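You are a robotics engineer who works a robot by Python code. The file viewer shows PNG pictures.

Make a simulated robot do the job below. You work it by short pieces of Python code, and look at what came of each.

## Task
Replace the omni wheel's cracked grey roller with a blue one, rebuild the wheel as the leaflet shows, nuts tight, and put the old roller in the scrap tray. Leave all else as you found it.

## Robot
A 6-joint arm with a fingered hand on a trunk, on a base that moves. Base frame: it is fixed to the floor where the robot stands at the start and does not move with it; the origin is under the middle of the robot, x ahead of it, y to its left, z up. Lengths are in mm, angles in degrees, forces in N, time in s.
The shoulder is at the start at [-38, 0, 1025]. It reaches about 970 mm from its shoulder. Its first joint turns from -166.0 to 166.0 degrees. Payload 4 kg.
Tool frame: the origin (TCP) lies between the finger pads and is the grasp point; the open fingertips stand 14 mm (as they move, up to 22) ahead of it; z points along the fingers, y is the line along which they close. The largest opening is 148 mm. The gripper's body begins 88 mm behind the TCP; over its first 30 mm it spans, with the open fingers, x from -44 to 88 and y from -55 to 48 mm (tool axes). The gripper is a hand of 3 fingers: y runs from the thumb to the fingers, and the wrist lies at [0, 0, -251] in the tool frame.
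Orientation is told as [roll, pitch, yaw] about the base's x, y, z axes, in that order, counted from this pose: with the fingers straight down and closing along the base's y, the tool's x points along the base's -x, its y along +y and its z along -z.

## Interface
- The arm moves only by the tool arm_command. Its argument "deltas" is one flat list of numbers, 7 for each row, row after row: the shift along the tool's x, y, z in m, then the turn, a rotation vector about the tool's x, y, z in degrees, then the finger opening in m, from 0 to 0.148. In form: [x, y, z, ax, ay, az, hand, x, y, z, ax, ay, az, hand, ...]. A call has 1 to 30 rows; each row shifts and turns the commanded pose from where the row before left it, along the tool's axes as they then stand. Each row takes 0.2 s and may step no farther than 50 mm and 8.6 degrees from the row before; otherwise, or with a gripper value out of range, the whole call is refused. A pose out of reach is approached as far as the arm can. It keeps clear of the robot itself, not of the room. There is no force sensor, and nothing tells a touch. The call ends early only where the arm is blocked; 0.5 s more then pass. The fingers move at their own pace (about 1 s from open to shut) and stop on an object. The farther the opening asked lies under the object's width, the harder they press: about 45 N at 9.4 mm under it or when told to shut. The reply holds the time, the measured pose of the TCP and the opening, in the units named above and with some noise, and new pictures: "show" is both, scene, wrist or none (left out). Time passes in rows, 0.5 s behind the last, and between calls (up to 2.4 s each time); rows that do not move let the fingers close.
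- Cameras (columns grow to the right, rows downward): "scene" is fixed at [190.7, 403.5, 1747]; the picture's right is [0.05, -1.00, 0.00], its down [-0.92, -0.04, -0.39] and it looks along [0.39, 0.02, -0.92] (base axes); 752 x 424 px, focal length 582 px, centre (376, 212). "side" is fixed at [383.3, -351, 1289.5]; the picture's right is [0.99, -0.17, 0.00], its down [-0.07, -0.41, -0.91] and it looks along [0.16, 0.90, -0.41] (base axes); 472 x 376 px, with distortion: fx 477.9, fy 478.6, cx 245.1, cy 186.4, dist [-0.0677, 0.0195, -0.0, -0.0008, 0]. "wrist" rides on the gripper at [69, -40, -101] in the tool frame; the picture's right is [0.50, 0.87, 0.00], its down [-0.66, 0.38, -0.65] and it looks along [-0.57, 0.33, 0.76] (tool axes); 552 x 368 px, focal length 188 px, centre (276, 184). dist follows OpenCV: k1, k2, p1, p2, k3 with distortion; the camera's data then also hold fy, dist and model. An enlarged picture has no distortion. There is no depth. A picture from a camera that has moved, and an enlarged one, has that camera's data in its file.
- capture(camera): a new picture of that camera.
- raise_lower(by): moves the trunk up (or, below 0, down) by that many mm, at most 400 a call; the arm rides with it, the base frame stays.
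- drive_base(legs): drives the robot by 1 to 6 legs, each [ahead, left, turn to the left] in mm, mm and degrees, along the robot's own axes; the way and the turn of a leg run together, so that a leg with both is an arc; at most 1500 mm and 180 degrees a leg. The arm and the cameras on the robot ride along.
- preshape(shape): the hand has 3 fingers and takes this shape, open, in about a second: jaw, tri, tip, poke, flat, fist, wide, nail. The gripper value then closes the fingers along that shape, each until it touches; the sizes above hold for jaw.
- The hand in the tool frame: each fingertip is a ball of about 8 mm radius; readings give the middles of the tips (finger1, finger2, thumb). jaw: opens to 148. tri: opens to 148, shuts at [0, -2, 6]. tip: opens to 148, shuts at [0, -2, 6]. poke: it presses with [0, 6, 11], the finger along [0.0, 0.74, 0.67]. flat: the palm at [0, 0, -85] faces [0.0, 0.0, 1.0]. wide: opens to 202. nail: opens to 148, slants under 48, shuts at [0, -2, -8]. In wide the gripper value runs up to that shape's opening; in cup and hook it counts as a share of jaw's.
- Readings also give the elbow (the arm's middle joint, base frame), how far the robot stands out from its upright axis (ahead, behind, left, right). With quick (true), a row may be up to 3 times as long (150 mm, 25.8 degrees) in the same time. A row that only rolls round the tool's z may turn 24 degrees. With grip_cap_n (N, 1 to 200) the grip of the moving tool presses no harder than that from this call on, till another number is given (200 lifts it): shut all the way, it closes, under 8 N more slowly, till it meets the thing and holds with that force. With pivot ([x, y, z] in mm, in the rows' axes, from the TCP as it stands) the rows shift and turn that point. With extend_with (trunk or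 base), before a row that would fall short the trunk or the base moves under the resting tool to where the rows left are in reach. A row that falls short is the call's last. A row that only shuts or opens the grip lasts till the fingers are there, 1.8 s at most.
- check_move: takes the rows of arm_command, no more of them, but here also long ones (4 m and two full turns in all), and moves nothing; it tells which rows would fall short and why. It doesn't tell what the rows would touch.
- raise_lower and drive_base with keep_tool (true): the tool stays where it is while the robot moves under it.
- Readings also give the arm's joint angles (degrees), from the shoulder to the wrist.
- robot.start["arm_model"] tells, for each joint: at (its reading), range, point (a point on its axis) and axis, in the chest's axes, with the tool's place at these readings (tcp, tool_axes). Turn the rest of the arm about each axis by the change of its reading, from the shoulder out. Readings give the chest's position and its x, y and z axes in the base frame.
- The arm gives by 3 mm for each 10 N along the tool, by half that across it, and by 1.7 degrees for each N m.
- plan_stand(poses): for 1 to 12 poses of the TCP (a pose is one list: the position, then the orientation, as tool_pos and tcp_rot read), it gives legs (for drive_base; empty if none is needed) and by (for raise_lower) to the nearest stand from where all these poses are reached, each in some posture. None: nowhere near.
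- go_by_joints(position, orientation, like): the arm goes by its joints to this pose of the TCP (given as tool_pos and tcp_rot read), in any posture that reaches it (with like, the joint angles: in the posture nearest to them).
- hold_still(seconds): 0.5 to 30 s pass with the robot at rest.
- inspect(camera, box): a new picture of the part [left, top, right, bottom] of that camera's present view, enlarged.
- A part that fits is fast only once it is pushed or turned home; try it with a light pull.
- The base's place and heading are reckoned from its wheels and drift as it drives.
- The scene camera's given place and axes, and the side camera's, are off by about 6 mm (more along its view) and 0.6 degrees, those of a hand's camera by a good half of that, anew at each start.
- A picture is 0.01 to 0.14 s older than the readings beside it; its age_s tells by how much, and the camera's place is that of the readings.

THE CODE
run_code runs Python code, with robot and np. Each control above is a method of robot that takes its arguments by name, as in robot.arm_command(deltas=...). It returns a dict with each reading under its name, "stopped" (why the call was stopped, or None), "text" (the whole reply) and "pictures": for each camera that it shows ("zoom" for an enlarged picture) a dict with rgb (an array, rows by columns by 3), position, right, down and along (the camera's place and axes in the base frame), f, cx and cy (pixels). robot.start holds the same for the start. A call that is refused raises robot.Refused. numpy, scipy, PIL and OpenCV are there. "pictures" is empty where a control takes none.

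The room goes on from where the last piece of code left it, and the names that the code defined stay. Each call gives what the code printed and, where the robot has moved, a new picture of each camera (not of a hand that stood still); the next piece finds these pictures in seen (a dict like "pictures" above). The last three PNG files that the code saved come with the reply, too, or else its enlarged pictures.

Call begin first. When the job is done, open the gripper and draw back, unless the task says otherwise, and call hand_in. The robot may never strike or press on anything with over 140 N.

Request:
begin()

```text
The code runs in /workdir/runs/start0.
time: 0.0
tool_pos: [398.1, 138.1, 1052.0]
tcp_rot: [0.0, -0.1, 0.0]
grip_width: 147.8
shape: jaw
fingertips: [[71.0, 41.6, 5.6], [-71.3, 41.6, 6.3], [0.1, -82.3, 6.2]]
joint angles: [-20.3, 2.4, 0.0, 96.7, -3.9, 70.7, -68.8]
elbow: [80.7, 19.7, 1379.4]
trunk travel left (down, up): [-175.0, 142.0]
robot x, y, heading: [0.9, -2.1, 0.0]
stands out: [481.0, 313.0, 382.0, 260.0]
chest position: [-66.8, -1.2, 1031.1]
chest axes: [[0.9823, 0.0, -0.1875], [0.0, 1.0, 0.0], [0.1875, 0.0, 0.9823]]
at 0 s; pictures: scene, wrist, side
```

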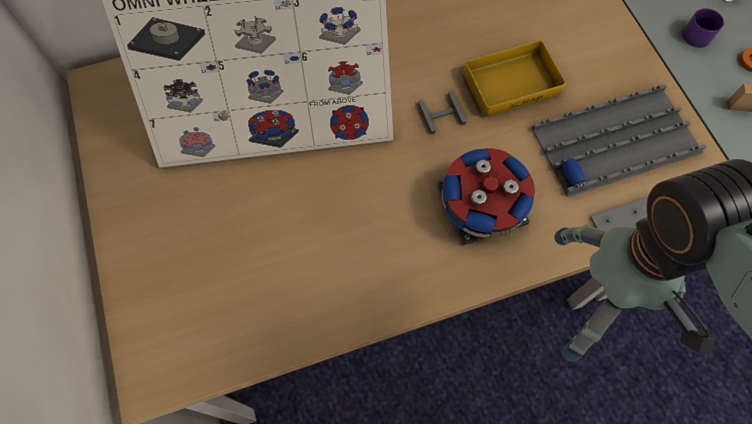

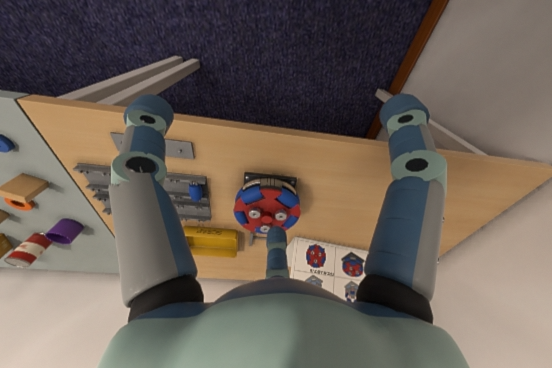

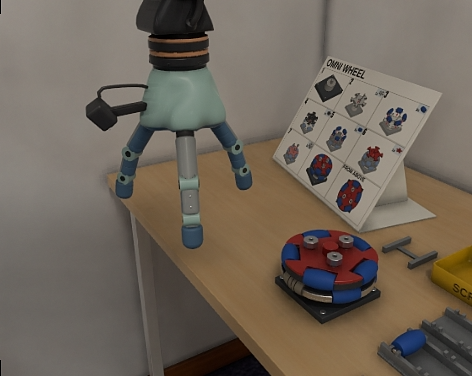

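```python
from PIL import Image
import json
print({k:v for k,v in robot.start.items() if k not in('pictures',)})
def sv(r,name,key='zoom'):
    Image.fromarray(r['pictures'][key]['rgb']).save(name)
r=robot.inspect(camera='scene',box=[100,0,400,175]); sv(r,'a.png'); print(r['pictures']['zoom']['rgb'].shape)
r=robot.inspect(camera='side',box=[270,50,450,230]); sv(r,'b.png')
r=robot.inspect(camera='scene',box=[410,130,570,260]); sv(r,'c.png')
print(r['text'])
```

```text
{'stopped': None, 'text': 'time: 0.0\ntool_pos: [398.1, 138.1, 1052.0]\ntcp_rot: [0.0, -0.1, 0.0]\ngrip_width: 147.8\nshape: jaw\nfingertips: [[71.0, 41.6, 5.6], [-71.3, 41.6, 6.3], [0.1, -82.3, 6.2]]\njoint angles: [-20.3, 2.4, 0.0, 96.7, -3.9, 70.7, -68.8]\nelbow: [80.7, 19.7, 1379.4]\ntrunk travel left (down, up): [-175.0, 142.0]\nrobot x, y, heading: [0.9, -2.1, 0.0]\nstands out: [481.0, 313.0, 382.0, 260.0]\nchest position: [-66.8, -1.2, 1031.1]\nchest axes: [[0.9823, 0.0, -0.1875], [0.0, 1.0, 0.0], [0.1875, 0.0, 0.9823]]', 'time': 0.0, 'tool_pos': [398.1, 138.1, 1052.0], 'tcp_rot': [0.0, -0.1, 0.0], 'grip_width': 147.8, 'shape': 'jaw', 'fingertips': [[71.0, 41.6, 5.6], [-71.3, 41.6, 6.3], [0.1, -82.3, 6.2]], 'joint angles': [-20.3, 2.4, 0.0, 96.7, -3.9, 70.7, -68.8], 'elbow': [80.7, 19.7, 1379.4], 'trunk travel left (down, up)': [-175.0, 142.0], 'robot x, y, heading': [0.9, -2.1, 0.0], 'stands out': [481.0, 313.0, 382.0, 260.0], 'chest position': [-66.8, -1.2, 1031.1], 'chest axes': [[0.9823, 0.0, -0.1875], [0.0, 1.0, 0.0], [0.1875, 0.0, 0.9823]], 'arm_model': {'at': [-20.27, 2.44, 0.0, 96.74, -3.95, 70.71, -68.75], 'range': [[-164.0, 164.0], [-84.0, 118.0], [0.0, 0.0], [2.0, 147.0], [-164.0, 164.0], [-115.0, 115.0], [-172.0, 172.0]], 'point': [[30.0, 0.0, -167.5], [30.0, 0.0, 0.0], [34.5, 1.7, 112.2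], [80.6, 18.7, 372.4], [188.7, 58.6, 392.3], [406.3, 139.0, 354.8], [419.4, 139.0, 286.1]], 'axis': [[0.0, 0.0, -1.0], [-0.3465, 0.9381, 0.0], [0.0, 0.0, 0.0], [-0.3465, 0.9381, 0.0], [0.926, 0.342, -0.1596], [-0.356, 0.932, -0.068], [0.1875, 0.0, -0.9823]], 'slides': [False, False, False, False, False, False, False], 'tcp': [453.3, 139.0, 108.6], 'tool_axes': [[-0.9823, 0.0, -0.1875], [0.0, 1.0, -0.0001], [0.1875, 0.0, -0.9823]]}}
(424, 752, 3)
3.26 times; it has an f, cx and cy of its own
at 0 s; pictures: a.png, b.png, c.png
```

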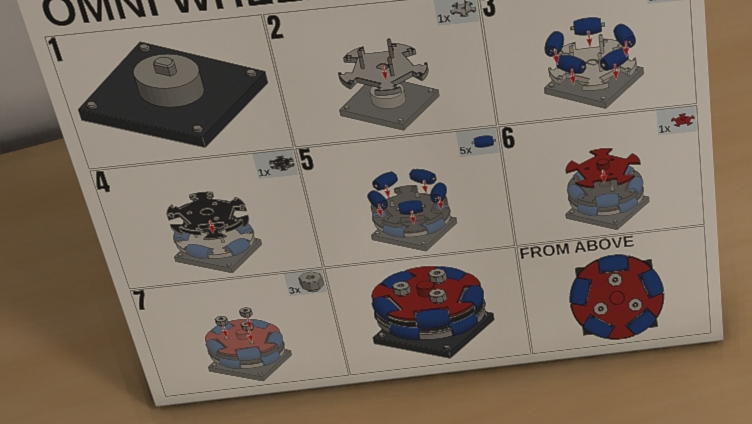

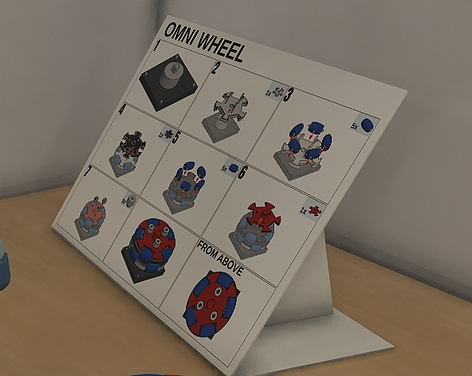

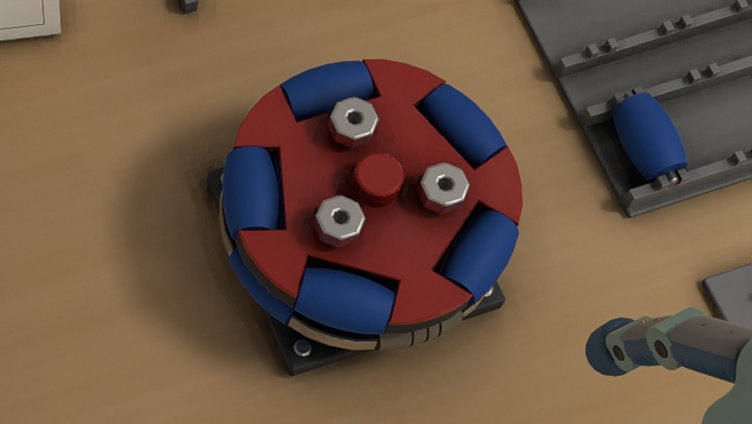

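```python
r=robot.inspect(camera='side',box=[265,215,395,325]); sv(r,'a.png')
r=robot.inspect(camera='scene',box=[520,70,720,240]); sv(r,'b.png')
r=robot.inspect(camera='scene',box=[400,30,580,140]); sv(r,'c.png')
print({k:v for k,v in r['pictures']['zoom'].items() if k!='rgb'})
```

```text
{'position': array([ 190.7,  403.5, 1747. ]), 'right': array([ 0.0487, -0.9988,  0.    ]), 'down': array([-0.9186, -0.0448, -0.3925]), 'along': array([ 0.3921,  0.0191, -0.9197]), 'f': 2245.1, 'cx': -63.4, 'cy': 701.5, 'age_s': 0.093}
at 0 s; pictures: a.png, b.png, c.png
```

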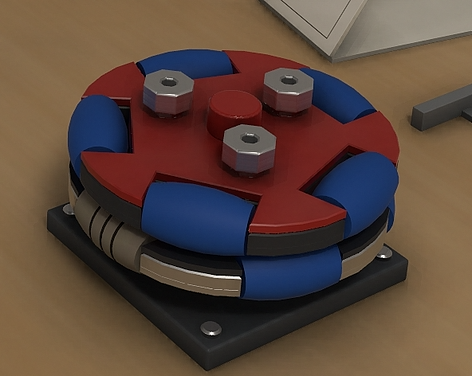

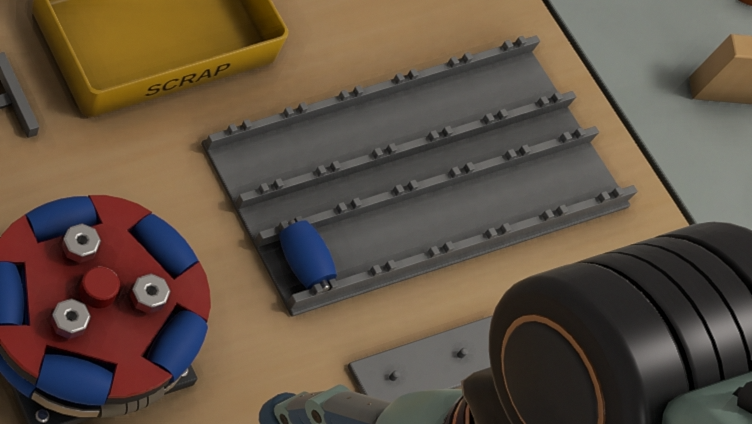

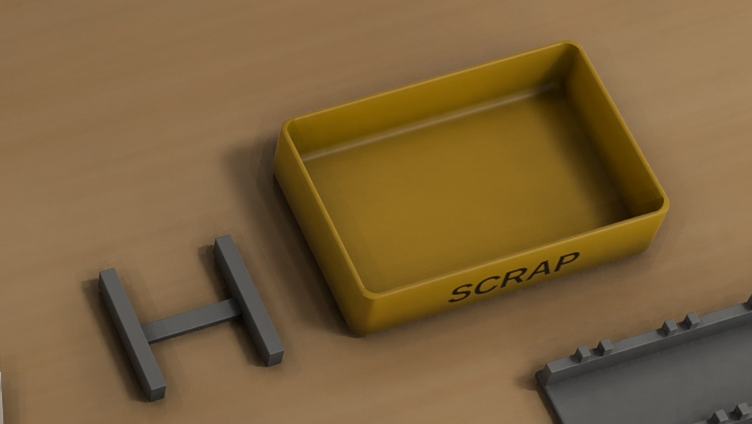

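```python
r=robot.inspect(camera='scene',box=[195,0,320,62]); sv(r,'a.png')
r=robot.inspect(camera='scene',box=[150,55,290,120]); sv(r,'b.png')
r=robot.inspect(camera='scene',box=[280,0,400,100]); sv(r,'c.png')
```

```text
at 0 s; pictures: a.png, b.png, c.png
```

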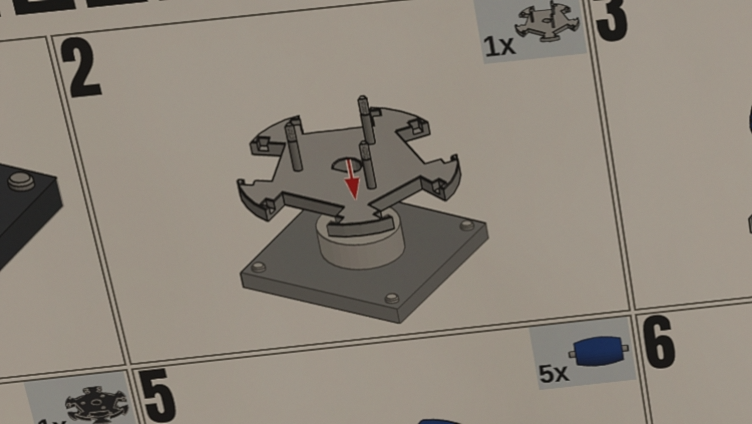

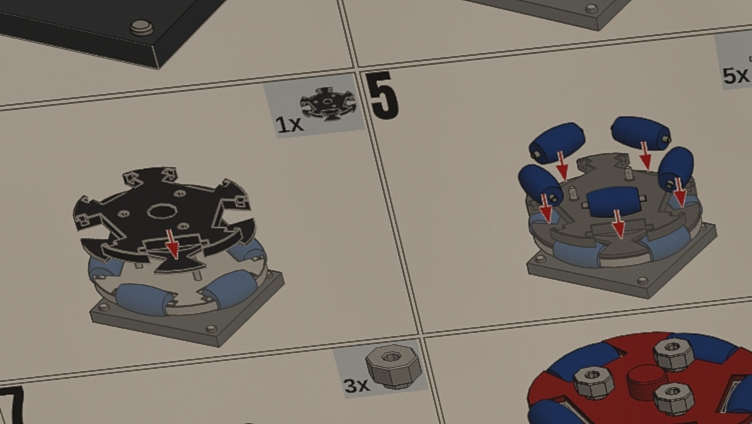

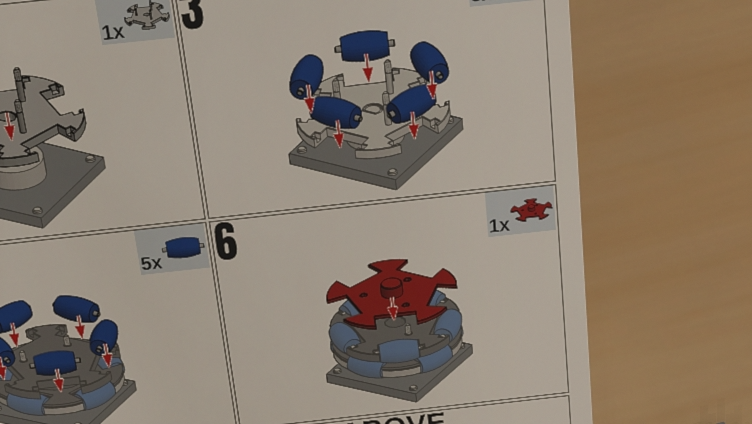

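```python
import time, cv2
from scipy.spatial.transform import Rotation as Rot
np.set_printoptions(precision=2,suppress=True,linewidth=150)
R0=np.diag([-1.,1,-1])
def rpy2R(rpy): return Rot.from_euler('xyz',rpy,degrees=True).as_matrix()@R0
def R2rpy(R): return Rot.from_matrix(R@R0.T).as_euler('xyz',degrees=True)
def ray(p,u,v):
    d=np.array(p['along'])+np.array(p['right'])*(u-p['cx'])/p['f']+np.array(p['down'])*(v-p['cy'])/p['f']
    return np.array(p['position'],float),d/np.linalg.norm(d)
def onz(p,u,v,z):
    o,d=ray(p,u,v); return o+d*(z-o[2])/d[2]
def proj(p,X):
    X=np.atleast_2d(X)-np.array(p['position']); z=X@np.array(p['along'])
    return np.stack([p['cx']+p['f']*(X@np.array(p['right']))/z,p['cy']+p['f']*(X@np.array(p['down']))/z],-1)
def tri(rays):
    A=np.zeros((3,3));b=np.zeros(3)
    for o,d in rays:
        M=np.eye(3)-np.outer(d,d);A+=M;b+=M@o
    X=np.linalg.solve(A,b)
    return X,[np.linalg.norm(np.cross(X-o,d)) for o,d in rays]
S=robot.inspect(camera='scene',box=[410,130,570,260])['pictures']['zoom']
D=robot.inspect(camera='side',box=[265,215,395,325])['pictures']['zoom']
for n,a,b in [('nutL',(341,217),(169,80)),('nutFar',(355,117),(289,79)),('nutR',(446,183),(250,137)),('knob',(378,175),(236,102)),('screw',(302,347),(70,208)),('screw2',(487,291),(211,328))]:
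    print(n,tri([ray(S,*a),ray(D,*b)]))
print({k:v for k,v in robot.start['pictures']['wrist'].items() if k!='rgb'})
```

```text
nutL (array([588.24, 258.37, 908.86]), [np.float64(5.170593383234468), np.float64(5.170593383234195)])
nutFar (array([643.06, 250.07, 908.72]), [np.float64(4.76906298212466), np.float64(4.7690629821245505)])
nutR (array([608.74, 206.53, 908.93]), [np.float64(4.860739573666525), np.float64(4.860739573666562)])
knob (array([613.51, 239.04, 906.02]), [np.float64(5.3845998694293185), np.float64(5.384599869429095)])
screw (array([546.81, 267.88, 837.39]), [np.float64(4.765321137106338), np.float64(4.765321137106422)])
screw2 (array([583.6 , 171.41, 837.87]), [np.float64(5.896569922258869), np.float64(5.896569922258698)])
{'position': array([ 328.1,   99.4, 1153.8]), 'right': array([-0.5 ,  0.87, -0.  ]), 'down': array([0.66, 0.38, 0.65]), 'along': array([ 0.57,  0.33, -0.76]), 'f': 188.4, 'cx': 276.0, 'cy': 184.0, 'age_s': 0.038}
at 0 s; pictures: 011_zoom.png, 012_zoom.png
```

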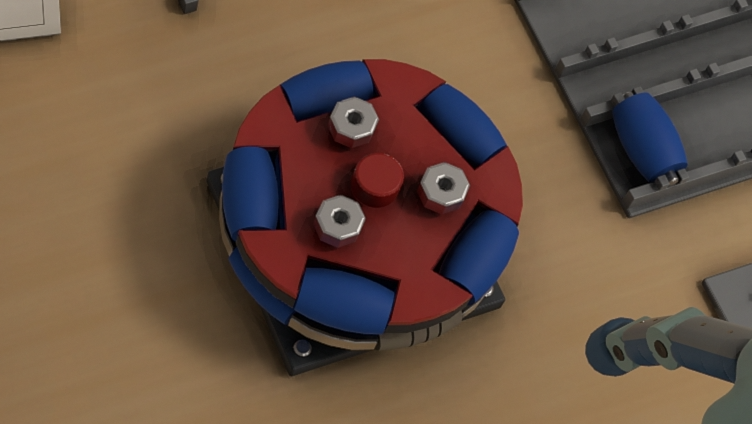

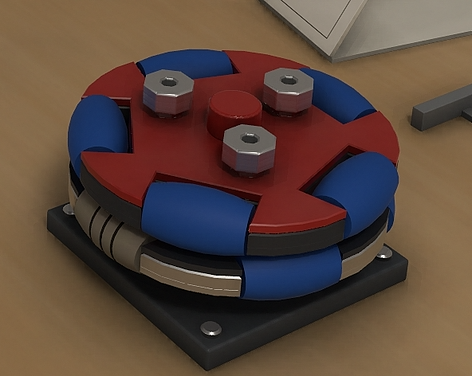

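```python
class St: pass
st=St()
def upd(r):
    st.r=r; st.p=np.array(r['tool_pos']); st.R=rpy2R(r['tcp_rot']); st.w=r['grip_width']; st.tips=np.array(r['fingertips']); st.j=r['joint angles']; return r
for i in range(4):
    r=upd(robot.hold_still(seconds=0.5)); print(r['tool_pos'],r['tcp_rot'],r['grip_width'],r['fingertips'])
for w in [100,70,50,40,30,24,16,8,0]:
    r=upd(robot.arm_command(deltas=[0,0,0,0,0,0,w/1000])); print(w,r['time'],r['tool_pos'],r['grip_width'],r['fingertips'])
print(r['text'])
```

```text
[398.0, 138.1, 1052.0] [0.0, -0.1, 0.0] 147.8 [[71.0, 41.6, 5.6], [-71.3, 41.6, 6.3], [0.1, -82.3, 6.2]]
[398.1, 138.1, 1052.0] [0.0, -0.1, 0.0] 147.8 [[71.0, 41.6, 5.6], [-71.3, 41.6, 6.3], [0.1, -82.3, 6.2]]
[398.0, 138.1, 1052.0] [0.0, -0.1, 0.0] 147.8 [[71.0, 41.6, 5.6], [-71.3, 41.6, 6.3], [0.1, -82.3, 6.2]]
[398.0, 138.1, 1052.0] [0.0, -0.1, 0.0] 147.8 [[71.0, 41.6, 5.6], [-71.3, 41.6, 6.3], [0.1, -82.3, 6.2]]
100 3.5 [398.1, 138.1, 1052.0] 101.1 [[50.6, 28.7, 6.2], [-49.7, 29.1, 6.6], [-0.5, -57.9, 5.7]]
70 4.8 [398.1, 138.1, 1052.0] 68.6 [[36.2, 20.9, 6.3], [-35.4, 21.0, 5.5], [-0.2, -43.0, 6.4]]
50 5.8 [398.1, 138.1, 1052.0] 49.4 [[28.3, 15.8, 6.0], [-28.1, 15.8, 5.5], [0.5, -32.9, 5.8]]
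40 6.5 [398.0, 138.1, 1052.0] 35.6 [[15.1, 8.4, 1.7], [-14.6, 9.0, 2.2], [0.8, -20.7, 3.0]]
30 7.3 [398.1, 138.1, 1052.0] 28.4 [[15.3, 9.7, 4.0], [-14.9, 8.9, 4.3], [0.2, -19.1, 4.5]]
24 8.0 [398.0, 138.1, 1052.0] 23.7 [[17.3, 10.4, 6.2], [-16.7, 9.6, 5.7], [-0.4, -19.7, 5.9]]
16 9.1 [398.1, 138.1, 1052.0] 16.3 [[11.4, 7.3, 5.1], [-10.7, 7.4, 5.7], [0.5, -14.0, 5.5]]
8 10.2 [398.1, 138.1, 1052.0] 8.0 [[6.1, 3.1, 3.1], [-5.9, 2.8, 2.8], [-0.3, -7.5, 3.7]]
0 11.1 [398.1, 138.1, 1052.0] 0.0 [[5.4, 3.0, 4.6], [-5.5, 3.7, 4.7], [0.2, -4.9, 5.2]]
time: 11.1
tool_pos: [398.1, 138.1, 1052.0]
tcp_rot: [0.0, -0.1, 0.0]
grip_width: 0.0
shape: jaw
fingertips: [[5.4, 3.0, 4.6], [-5.5, 3.7, 4.7], [0.2, -4.9, 5.2]]
joint angles: [-20.3, 2.4, 0.0, 96.7, -4.0, 70.7, -68.8]
elbow: [80.7, 19.7, 1379.4]
joints allow a turn about the tool's z of: [240.0, -100.0]
trunk travel left (down, up): [-175.0, 142.0]
robot x, y, heading: [0.9, -2.1, 0.0]
stands out: [449.0, 313.0, 382.0, 260.0]
chest position: [-66.8, -1.2, 1031.1]
chest axes: [[0.9823, 0.0, -0.1875], [0.0, 1.0, 0.0], [0.1875, 0.0, 0.9823]]
at 11 s; pictures: scene, wrist, side
```

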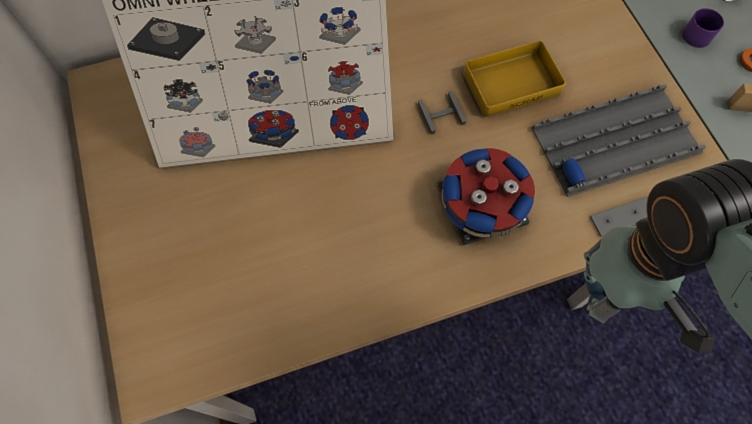

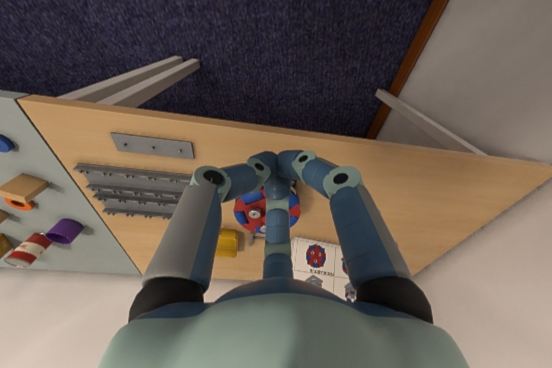

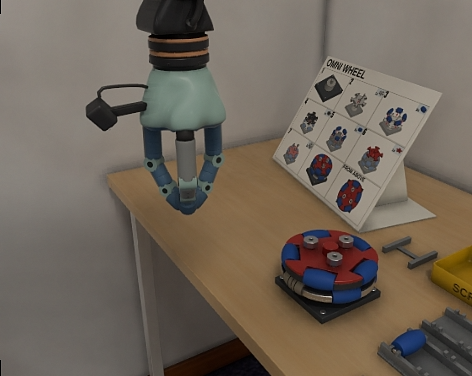

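```python
ims=[]
for sh in ['jaw','tip','tri','nail']:
    robot.preshape(shape=sh)
    for w in [60,48,40,34,30,24,16]:
        r=upd(robot.arm_command(deltas=[0,0,0,0,0,0,w/1000])); a=(r['grip_width'],r['fingertips'])
        r=upd(robot.hold_still(seconds=1.0))
        print(sh,w,a,'->',r['grip_width'],r['fingertips'])
        if w==30:
            ims.append(robot.inspect(camera='side',box=[120,100,260,240])['pictures']['zoom']['rgb'])
Image.fromarray(np.vstack([np.hstack(ims[:2]),np.hstack(ims[2:])])).save('a.png')
```

```text
jaw 60 (59.6, [[30.8, 17.5, 5.0], [-30.2, 18.3, 5.1], [0.4, -37.9, 6.0]]) -> 60.1 [[32.2, 19.5, 5.8], [-33.6, 18.5, 5.4], [0.4, -37.9, 6.0]]
jaw 48 (46.8, [[27.6, 14.6, 6.2], [-27.1, 15.0, 6.5], [0.9, -30.6, 6.1]]) -> 46.9 [[27.0, 15.4, 6.2], [-28.0, 16.0, 5.9], [0.5, -32.1, 6.2]]
jaw 40 (37.2, [[13.8, 8.2, 2.1], [-13.6, 7.9, 2.5], [-0.6, -21.0, 2.7]]) -> 40.7 [[23.5, 13.7, 5.3], [-23.9, 14.9, 6.2], [-0.3, -26.4, 6.0]]
jaw 34 (30.6, [[12.5, 7.2, 1.6], [-13.9, 6.9, 1.3], [-0.1, -17.9, 2.9]]) -> 34.8 [[21.3, 12.0, 6.0], [-21.2, 12.0, 6.6], [-0.5, -25.5, 6.1]]
jaw 30 (27.5, [[12.1, 7.3, 3.6], [-11.9, 7.5, 3.0], [0.6, -17.1, 3.4]]) -> 30.3 [[20.4, 11.5, 5.9], [-20.2, 11.0, 6.0], [0.0, -22.7, 6.2]]
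jaw 24 (22.6, [[8.4, 5.1, 2.0], [-8.2, 4.9, 2.1], [-0.8, -14.2, 2.9]]) -> 25.7 [[17.4, 10.2, 5.3], [-15.9, 10.1, 6.8], [-0.4, -19.6, 6.3]]
jaw 16 (15.4, [[8.1, 4.6, 1.5], [-8.2, 3.6, 2.2], [-0.4, -10.7, 3.5]]) -> 15.8 [[14.5, 9.0, 6.3], [-13.3, 7.6, 5.0], [0.0, -16.0, 5.6]]
tip 60 (59.5, [[33.4, 18.5, 5.5], [-32.7, 19.0, 6.0], [0.0, -37.4, 6.4]]) -> 59.6 [[33.4, 18.5, 5.5], [-32.7, 19.0, 6.0], [0.0, -37.4, 6.4]]
tip 48 (48.9, [[26.5, 16.4, 5.2], [-27.0, 15.7, 5.0], [-0.3, -32.3, 6.3]]) -> 49.5 [[28.1, 16.2, 5.4], [-28.7, 15.3, 5.1], [-0.3, -32.3, 6.3]]
tip 40 (38.4, [[22.0, 13.4, 5.3], [-21.6, 13.2, 5.3], [-0.9, -26.6, 5.9]]) -> 39.8 [[24.4, 13.7, 6.3], [-23.7, 13.4, 7.1], [-0.1, -28.7, 5.7]]
tip 34 (32.7, [[20.0, 10.2, 5.8], [-20.1, 10.5, 5.1], [0.3, -23.9, 6.1]]) -> 33.7 [[21.0, 11.6, 6.5], [-21.2, 12.8, 5.9], [-0.2, -24.3, 5.7]]
tip 30 (27.2, [[11.6, 7.6, 2.8], [-12.4, 6.8, 2.1], [-0.6, -16.5, 4.0]]) -> 29.6 [[20.3, 10.9, 5.8], [-20.2, 12.7, 5.6], [-0.1, -22.8, 5.7]]
tip 24 (22.5, [[10.7, 5.8, 2.5], [-10.7, 6.5, 2.6], [-0.2, -15.2, 4.1]]) -> 24.1 [[15.9, 10.3, 6.3], [-17.7, 10.0, 5.1], [-0.7, -19.9, 6.1]]
tip 16 (16.5, [[12.8, 7.8, 4.9], [-12.8, 7.3, 4.7], [0.2, -15.6, 6.1]]) -> 15.9 [[14.6, 8.8, 5.9], [-14.6, 8.1, 5.8], [0.2, -15.6, 6.1]]
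tri 60 (52.7, [[24.6, 14.3, 3.1], [-23.5, 14.4, 2.3], [-0.6, -31.6, 4.4]]) -> 60.4 [[32.3, 19.8, 5.2], [-31.9, 18.4, 6.3], [0.0, -37.5, 6.6]]
tri 48 (46.4, [[25.3, 15.0, 5.4], [-24.9, 15.1, 4.3], [-0.2, -30.2, 6.1]]) -> 46.9 [[27.9, 16.1, 5.8], [-27.9, 15.7, 6.5], [0.0, -31.3, 6.1]]
tri 40 (39.7, [[21.7, 13.0, 4.7], [-23.2, 12.9, 4.3], [-0.7, -27.0, 5.0]]) -> 40.5 [[23.8, 13.9, 6.1], [-23.4, 14.8, 5.2], [-0.3, -28.3, 5.7]]
tri 34 (31.3, [[16.8, 9.4, 4.0], [-15.8, 9.6, 4.6], [-0.1, -21.9, 4.3]]) -> 32.4 [[20.5, 12.4, 5.7], [-20.8, 12.8, 5.4], [-0.8, -24.6, 6.5]]
tri 30 (29.8, [[19.2, 10.9, 5.9], [-19.8, 10.7, 6.6], [0.1, -21.2, 6.3]]) -> 28.9 [[20.1, 11.6, 5.8], [-20.1, 10.6, 5.9], [0.4, -23.4, 6.4]]
tri 24 (23.0, [[10.7, 6.1, 3.0], [-10.8, 6.8, 2.8], [0.4, -14.4, 3.3]]) -> 23.5 [[17.0, 10.6, 6.2], [-17.1, 10.1, 6.6], [0.1, -19.8, 5.6]]
tri 16 (15.5, [[10.4, 5.6, 4.0], [-10.6, 6.0, 4.0], [0.1, -13.8, 5.6]]) -> 15.8 [[13.9, 8.1, 6.2], [-13.6, 7.4, 6.4], [-0.4, -15.8, 5.7]]
nail 60 (58.7, [[28.0, 16.7, -2.1], [-28.3, 15.7, -1.7], [-0.2, -35.1, -1.0]]) -> 60.0 [[33.6, 19.0, -1.5], [-31.7, 19.4, -1.1], [-0.2, -38.0, -1.3]]
nail 48 (48.7, [[27.2, 16.1, -8.8], [-27.1, 16.3, -9.0], [-0.1, -32.2, -8.1]]) -> 48.3 [[28.4, 15.6, -8.2], [-27.1, 16.3, -9.0], [-0.1, -32.2, -8.1]]
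nail 40 (35.5, [[23.7, 12.1, -8.6], [-22.2, 13.0, -9.7], [1.0, -26.7, -8.5]]) -> 38.9 [[23.9, 14.2, -8.3], [-23.6, 13.9, -8.0], [0.4, -27.9, -7.5]]
nail 34 (31.8, [[17.9, 11.5, -10.1], [-17.4, 9.9, -10.6], [0.1, -22.1, -9.5]]) -> 32.4 [[21.0, 12.7, -8.3], [-21.6, 11.6, -7.6], [-0.4, -25.1, -8.3]]
nail 30 (28.3, [[15.4, 8.4, -10.8], [-15.8, 9.2, -11.2], [0.5, -19.9, -10.4]]) -> 29.6 [[20.3, 12.3, -7.4], [-19.7, 10.8, -8.1], [0.0, -22.8, -8.8]]
nail 24 (22.0, [[13.7, 7.6, -9.5], [-13.9, 8.1, -9.4], [0.3, -17.8, -8.5]]) -> 23.5 [[17.3, 9.4, -8.1], [-17.6, 10.1, -9.0], [-0.1, -20.1, -9.0]]
nail 16 (14.9, [[12.3, 8.6, -8.8], [-12.8, 7.9, -8.6], [-0.3, -15.9, -8.4]]) -> 15.5 [[13.0, 7.7, -8.0], [-13.2, 8.0, -8.2], [-0.3, -15.9, -8.4]]
at 72 s; pictures: scene, wrist, side, a.png
```

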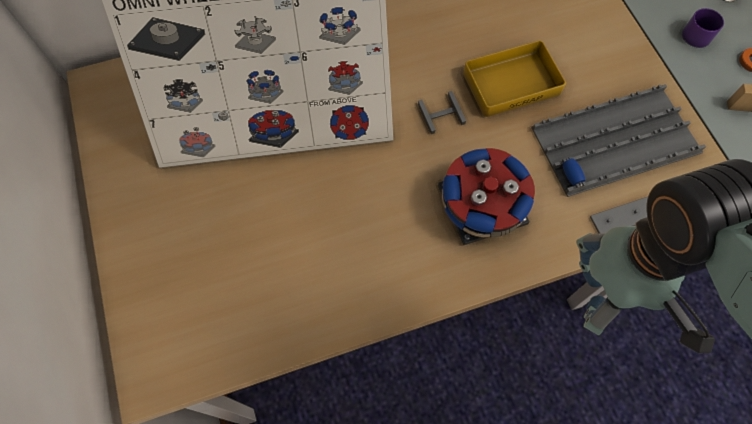

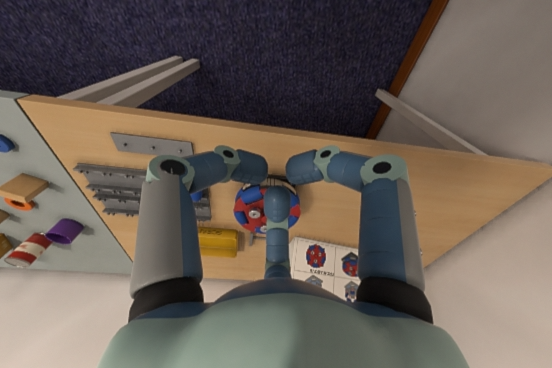

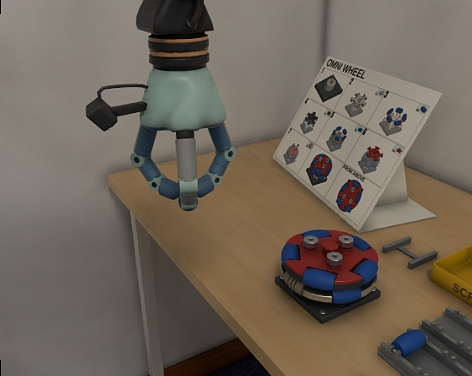

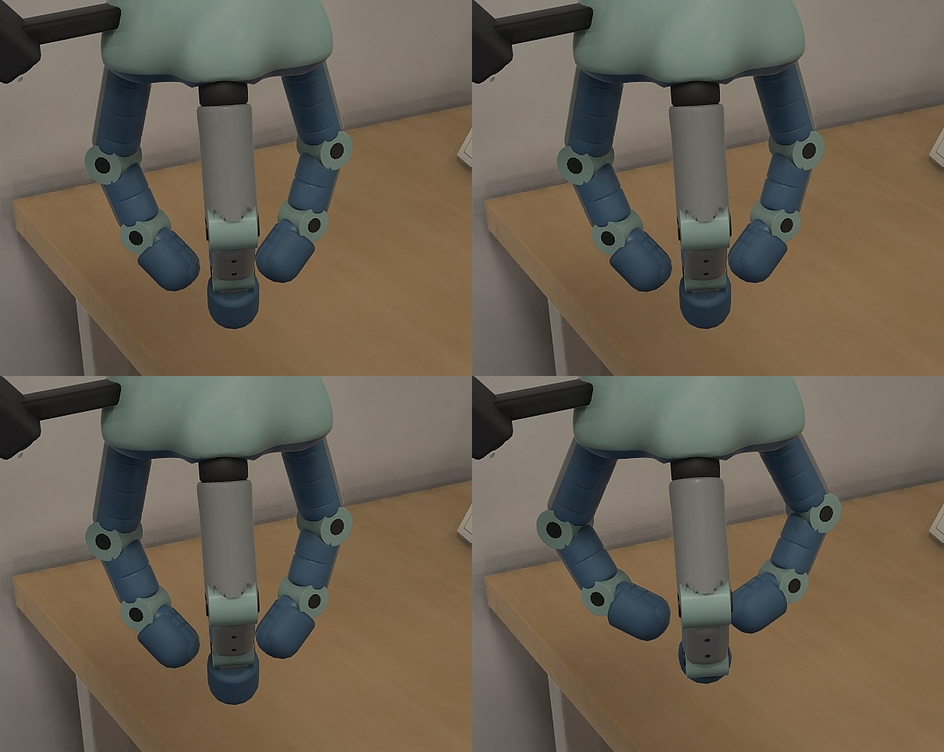

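```python
robot.preshape(shape='jaw')
st.cp=np.array([398.05,138.1,1052.0]); st.cR=rpy2R([0,-0.08,0]); st.cw=148.
def rows_to(p,R,w,step=25.,astep=6.,rollstep=None,p0=None,R0_=None,nmin=1):
    p0=st.cp if p0 is None else p0; Ra=st.cR if R0_ is None else R0_
    rv=Rot.from_matrix(Ra.T@R).as_rotvec(degrees=True); dp=np.array(p,float)-p0
    n=int(max(nmin,np.ceil(np.linalg.norm(dp)/step-1e-9),np.ceil(np.linalg.norm(rv)/astep-1e-9)))
    rows=[];Rc=Ra.copy();dR=Rot.from_rotvec(rv/n,degrees=True).as_matrix()
    for i in range(n):
        rows.append(list(Rc.T@dp/n/1000)+list(rv/n)+[w/1000]); Rc=Rc@dR
    return rows
def send(rows,**kw):
    for i in range(0,len(rows),30):
        ch=rows[i:i+30]
        r=upd(robot.arm_command(deltas=[float(x) for row in ch for x in row],**kw))
        for row in ch:
            st.cp=st.cp+st.cR@np.array(row[:3])*1000; st.cR=st.cR@Rot.from_rotvec(row[3:6],degrees=True).as_matrix(); st.cw=row[6]*1000
        if r['stopped']:
            print('STOPPED',r['stopped'],r['text']); st.cp=st.p.copy(); st.cR=st.R.copy(); raise RuntimeError('stopped')
    return r
def Rz_(yaw): return rpy2R([0,0,yaw])
def move(p=None,R=None,w=None,step=25.,astep=7.,nmin=1,**kw):
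    p=st.cp if p is None else p; R=st.cR if R is None else (Rz_(R) if np.isscalar(R) else R); w=st.cw if w is None else w
    return send(rows_to(p,R,w,step,astep,nmin=nmin),**kw)
def wait(s=0.5): return upd(robot.hold_still(seconds=s))
def show():
    print('t',st.r['time'],'p',st.p,'rpy',st.r['tcp_rot'],'err',st.p-st.cp,Rot.from_matrix(st.R@st.cR.T).as_rotvec(degrees=True),'w',st.w,'j',st.j)
sc=robot.capture(camera='scene')['pictures']['scene']
for n,uv,z in [('leaf bl',(159,166),828),('leaf br',(394,141),828),('H',(443,112),835),('tray',(515,78),850),('rack1',(533,126),835),('rack2',(568,193),835),('rack3',(704,149),835),('rack4',(666,87),835),('newroller',(573,171),845),('pegplate',(591,216),828),('table',(122,423),825),('table',(68,70),825),('table',(590,272),825),('table',(727,160),825)]:
    print(n,onz(sc,*uv,z))
print(robot.check_move(deltas=[float(x) for row in rows_to([613,238,1000],Rz_(0),148,step=1000) for x in row])['text'])
```

```text
leaf bl [652.42 811.68 828.  ]
leaf br [723.61 396.86 828.  ]
H [784.99 309.24 835.  ]
tray [855.86 177.54 850.  ]
rack1 [763.08 145.81 835.  ]
rack2 [631.28  93.11 835.  ]
rack3 [ 730.13 -156.3   835.  ]
rack4 [ 860.36 -107.96  835.  ]
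newroller [669.19  84.45 845.  ]
pegplate [592.98  54.92 828.  ]
table [223.8  784.15 825.  ]
table [ 851.17 1028.01  825.  ]
table [493.55  65.04 825.  ]
table [ 715.4  -199.68  825.  ]
would fall short: row 1 (row 1: the arm is stretched; short by 6.0 mm and 0.0 degrees; the last pose is in reach with the trunk moved by 50.0 mm; with extend_with the robot looks for a place from which the rows are in reach)
fingertips at the last pose, as now bent (base frame): [[544.0, 279.0, 993.0], [682.0, 279.0, 994.0], [613.0, 158.0, 994.0]]
at 73 s; pictures: scene, wrist, side
```

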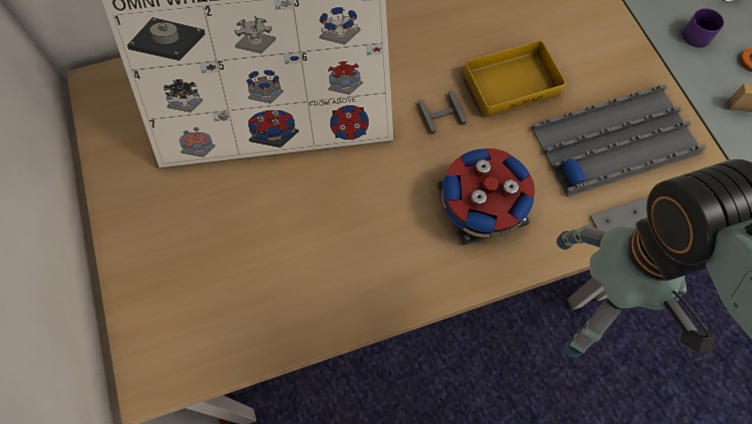

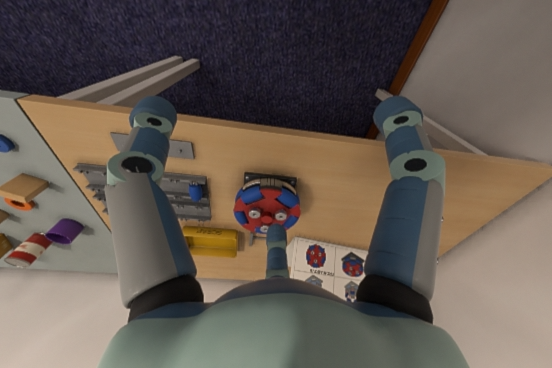

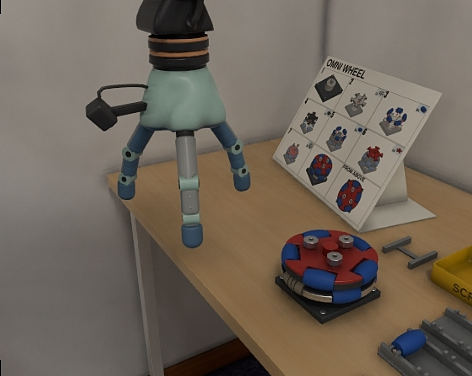

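```python
poses=[[613,238,1020,0,0,0],[613,238,860,0,0,0],[785,309,850,0,0,0],[785,309,960,0,0,0],[850,177,940,0,0,0],[669,84,850,0,0,0],[750,-90,950,0,0,0],[580,20,840,0,0,0]]
r=robot.plan_stand(poses=poses); print(r['text'])
print('leg foot',onz(sc,573,304,0))
W=robot.capture(camera='wrist')['pictures']['wrist']
print(onz(W,180,58,0),onz(W,196,63,0),onz(W,380,93,0))
```

```text
legs: [[300.0, 75.0, 0.0]]
by: 100.0
leg foot [ 659.6  -176.23    0.  ]
[ 697.27 -256.54    0.  ] [ 678.31 -179.76    0.  ] [301.41 768.91   0.  ]
at 73 s; pictures: scene, wrist, side
```

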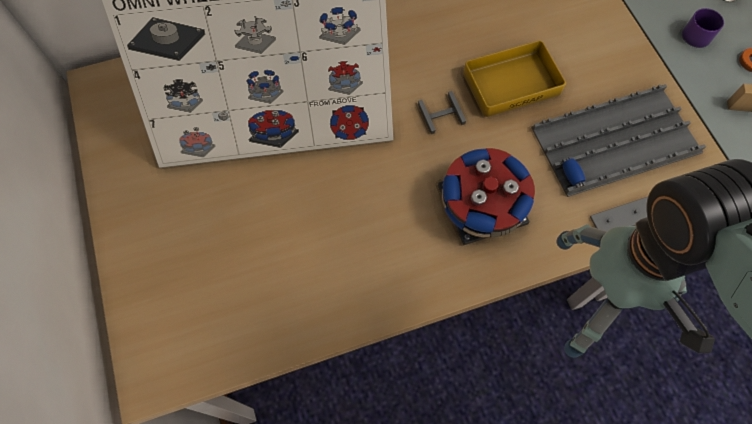

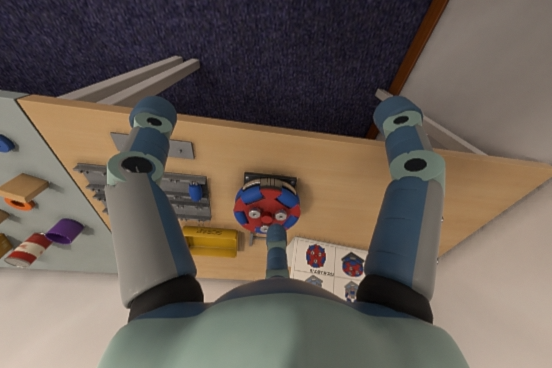

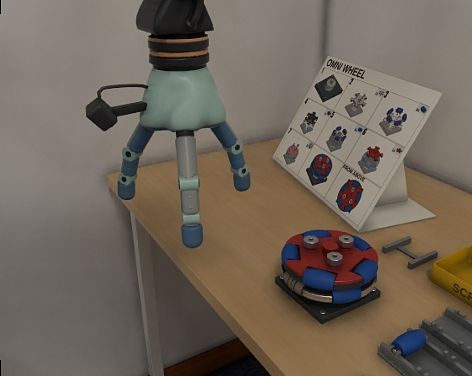

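```python
move(R=-100,astep=15); move(R=-195,astep=15); show()
```

```text
t 76.9 p [ 398.5  138.5 1052.1] rpy [0.4, -0.2, 164.8] err [0.45 0.4  0.1 ] [-0.33  0.3  -0.2 ] w 147.7 j [-20.3, 2.7, 0.0, 96.4, -4.0, 71.1, 126.5]
at 77 s; pictures: scene, wrist, side
```

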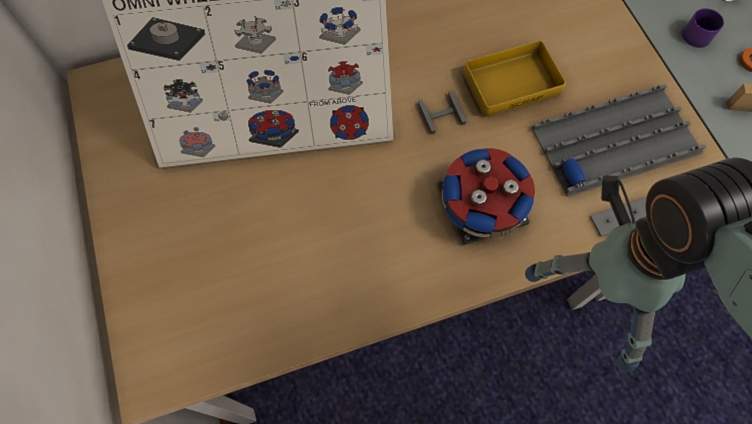

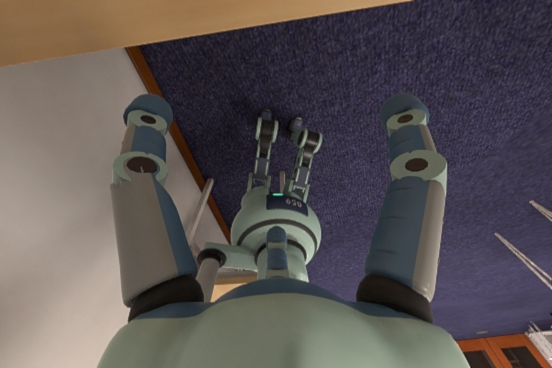

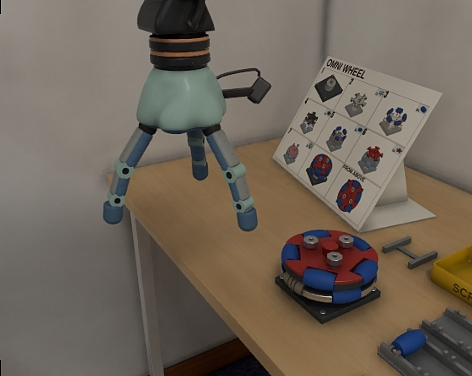

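```python
r=robot.inspect(camera='wrist',box=[150,90,400,310]); Z=r['pictures']['zoom']
Image.fromarray(Z['rgb'][::-1,::-1]).save('a.png')
move(R=-100,astep=15); move(R=-30,astep=15); show()
```

```text
t 80.0 p [ 397.2  138.  1052. ] rpy [-0.2, 0.1, -29.6] err [-0.85 -0.1   0.  ] [-0.12  0.19  0.4 ] w 147.7 j [-20.2, 2.6, 0.0, 96.6, -4.0, 70.9, -39.0]
at 80 s; pictures: scene, wrist, side, a.png
```

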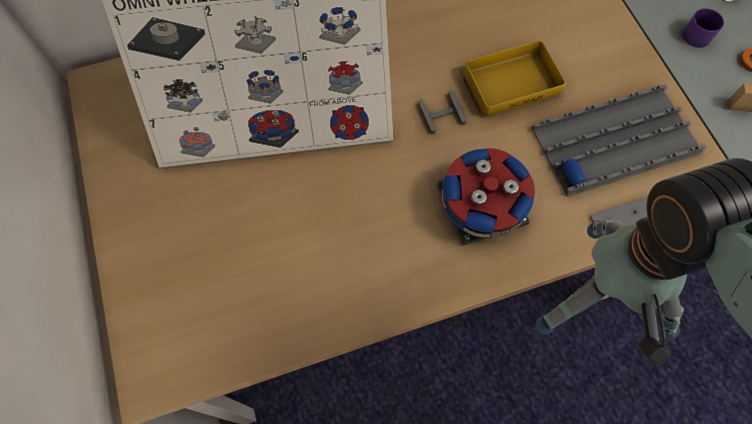

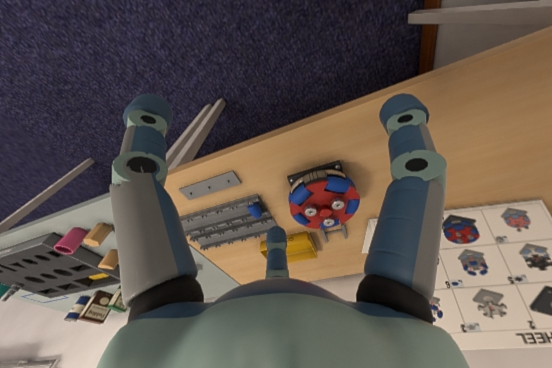

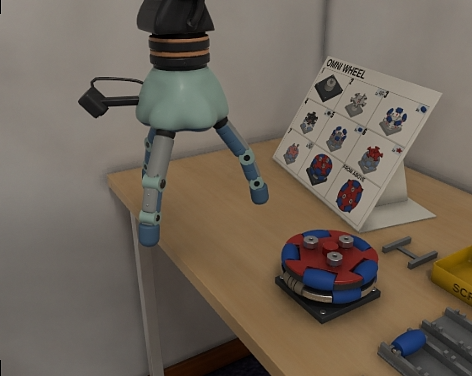

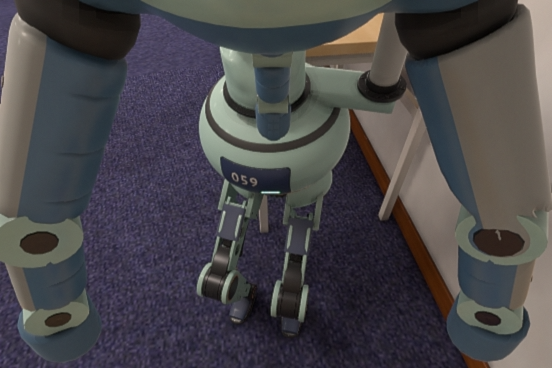

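```python
r=upd(robot.raise_lower(by=100)); print(r['text'])
r=upd(robot.drive_base(legs=[[255,70,0]])); print(r['text'])
print({k:v for k,v in r['pictures']['scene'].items() if k!='rgb'})
```

```text
time: 81.8
tool_pos: [396.5, 138.8, 1152.5]
tcp_rot: [-0.1, -0.2, -30.0]
grip_width: 147.7
shape: jaw
fingertips: [[70.8, 39.8, 6.0], [-70.5, 40.6, 6.1], [0.5, -82.3, 6.7]]
joint angles: [-20.1, 3.4, 0.0, 98.9, -2.9, 70.5, -39.1]
elbow: [81.3, 19.8, 1481.3]
trunk travel left (down, up): [-275.0, 42.0]
robot x, y, heading: [0.8, -2.1, 0.0]
stands out: [487.0, 281.0, 382.0, 260.0]
chest position: [-56.7, -0.4, 1126.9]
chest axes: [[0.991, 0.0, -0.1341], [0.0, 1.0, 0.0], [0.1341, 0.0, 0.991]]
time: 84.0
tool_pos: [648.0, 210.3, 1152.4]
tcp_rot: [-0.1, -0.1, -30.0]
grip_width: 147.7
shape: jaw
fingertips: [[70.8, 39.8, 6.0], [-70.5, 40.6, 6.1], [0.5, -82.3, 6.7]]
joint angles: [-20.1, 3.4, 0.0, 98.8, -2.9, 70.5, -39.1]
elbow: [328.2, 93.8, 1481.4]
trunk travel left (down, up): [-272.0, 45.0]
robot x, y, heading: [250.2, 73.8, 0.0]
stands out: [489.0, 280.0, 382.0, 260.0]
chest position: [194.5, 71.6, 1125.7]
chest axes: [[0.9907, 0.0004, -0.1358], [-0.0004, 1.0, -0.0002], [0.1358, 0.0002, 0.9907]]
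{'position': array([ 190.7,  403.5, 1747. ]), 'right': array([ 0.05, -1.  ,  0.  ]), 'down': array([-0.92, -0.04, -0.39]), 'along': array([ 0.39,  0.02, -0.92]), 'f': 582.5, 'cx': 376.0, 'cy': 212.0, 'age_s': 0.082}
at 84 s; pictures: scene, wrist, side
```

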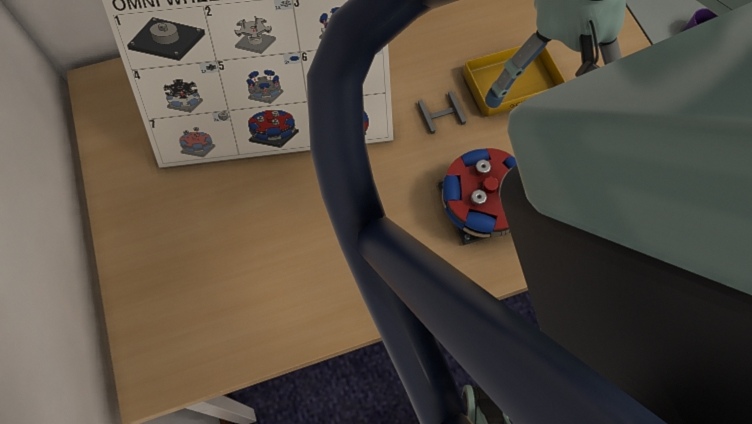

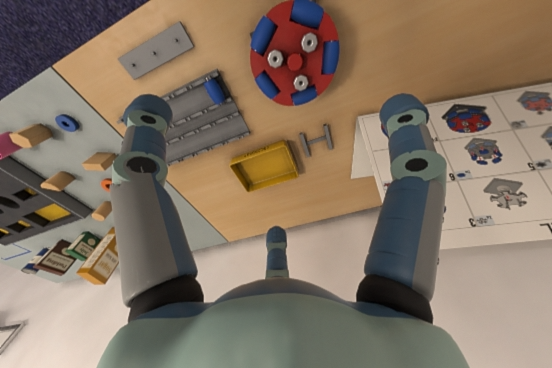

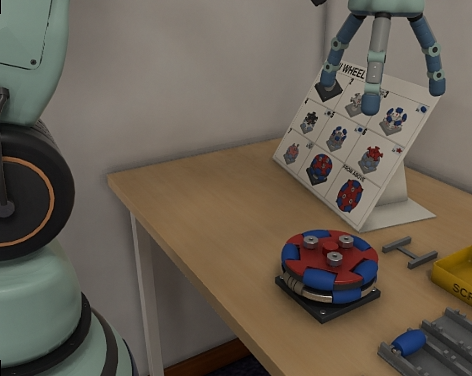

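```python
r=upd(robot.drive_base(legs=[[0,0,22]],keep_tool=True)); print(r['text'])
```

```text
time: 87.6
tool_pos: [648.1, 208.8, 1152.9]
tcp_rot: [0.0, 0.0, -30.1]
grip_width: 147.7
shape: jaw
fingertips: [[70.8, 39.8, 6.0], [-70.5, 40.6, 6.1], [0.5, -82.3, 6.7]]
joint angles: [2.8, 3.1, 0.0, 98.7, 0.4, 70.4, -41.1]
elbow: [330.0, 100.4, 1482.8]
trunk travel left (down, up): [-272.0, 45.0]
robot x, y, heading: [252.3, 72.4, 21.8]
stands out: [508.0, 280.0, 382.0, 260.0]
chest position: [198.5, 50.9, 1126.0]
chest axes: [[0.9207, 0.3661, -0.1352], [-0.3694, 0.9293, 0.0001], [0.1257, 0.0499, 0.9908]]
at 88 s; pictures: scene, wrist, side
```

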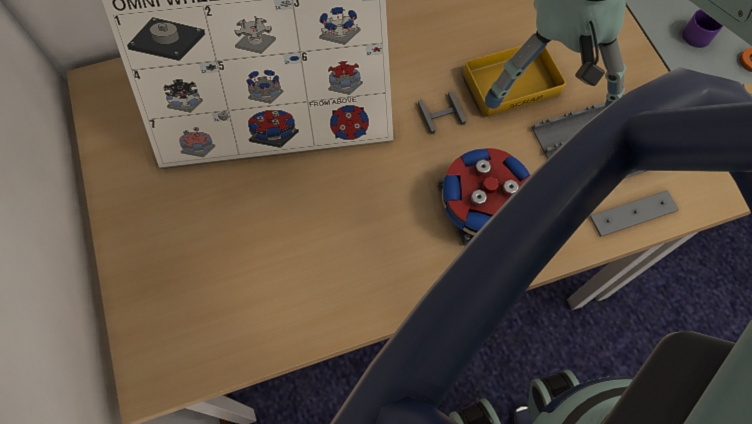

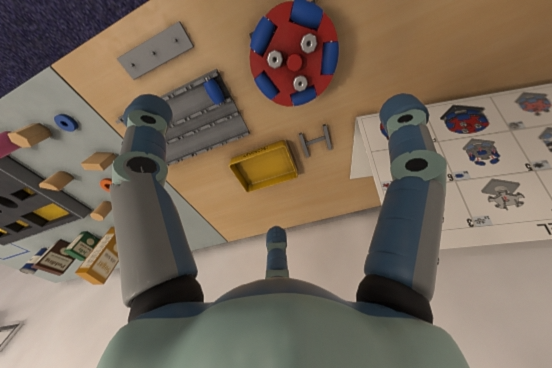

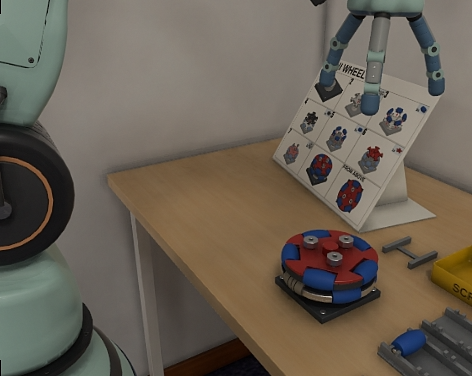

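```python
r=upd(robot.drive_base(legs=[[0,0,12]],keep_tool=True)); print(r['text'])
r=robot.plan_stand(poses=poses); print(r['text'])
```

```text
time: 90.0
tool_pos: [648.1, 208.7, 1152.6]
tcp_rot: [0.1, 0.2, -29.9]
grip_width: 147.7
shape: jaw
fingertips: [[70.8, 39.8, 6.0], [-70.5, 40.6, 6.1], [0.5, -82.3, 6.7]]
joint angles: [15.4, 3.3, 0.0, 98.7, 2.3, 70.6, -42.5]
elbow: [322.2, 102.9, 1485.1]
trunk travel left (down, up): [-272.0, 45.0]
robot x, y, heading: [248.3, 73.4, 33.7]
stands out: [487.0, 280.0, 382.0, 260.0]
chest position: [204.3, 40.5, 1127.9]
chest axes: [[0.8245, 0.5494, -0.1353], [-0.5545, 0.8322, 0.0], [0.1126, 0.075, 0.9908]]
legs: [[75.0, 0.0, 0.0]]
by: 0.0
at 90 s; pictures: scene, wrist, side
```

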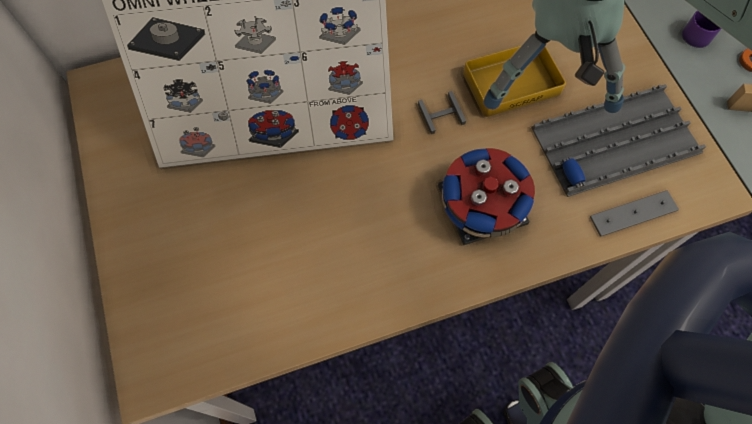

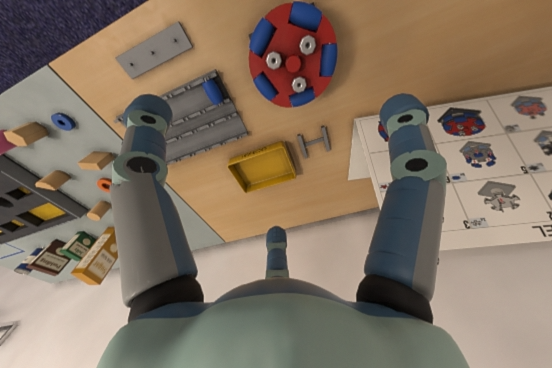

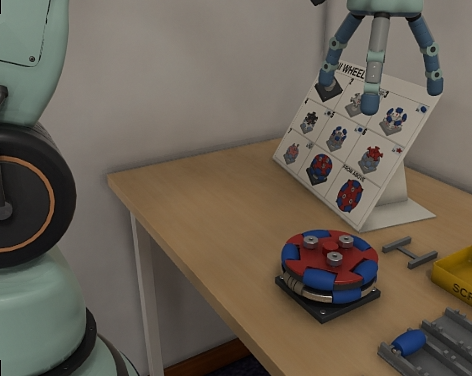

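```python
wait(); st.cp=st.p.copy(); st.cR=st.R.copy()
def chk(p,R=-30):
    R=Rz_(R) if np.isscalar(R) else R
    return robot.check_move(deltas=[float(x) for row in rows_to(p,R,st.cw,step=2000,astep=400) for x in row])['text'].split('\n')[0]
for q in poses+[[830,177,900,0,0,0],[760,-40,850,0,0,0],[800,60,850,0,0,0],[620,-60,840,0,0,0],[500,420,850,0,0,0]]:
    print(q[:3],chk(q[:3]))
```

```text
[613, 238, 1020] every row is in reach
[613, 238, 860] every row is in reach
[785, 309, 850] every row is in reach
[785, 309, 960] every row is in reach
[850, 177, 940] every row is in reach
[669, 84, 850] every row is in reach
[750, -90, 950] every row is in reach
[580, 20, 840] every row is in reach
[830, 177, 900] every row is in reach
[760, -40, 850] every row is in reach
[800, 60, 850] every row is in reach
[620, -60, 840] every row is in reach
[500, 420, 850] every row is in reach
at 90 s; pictures: scene, wrist, side
```

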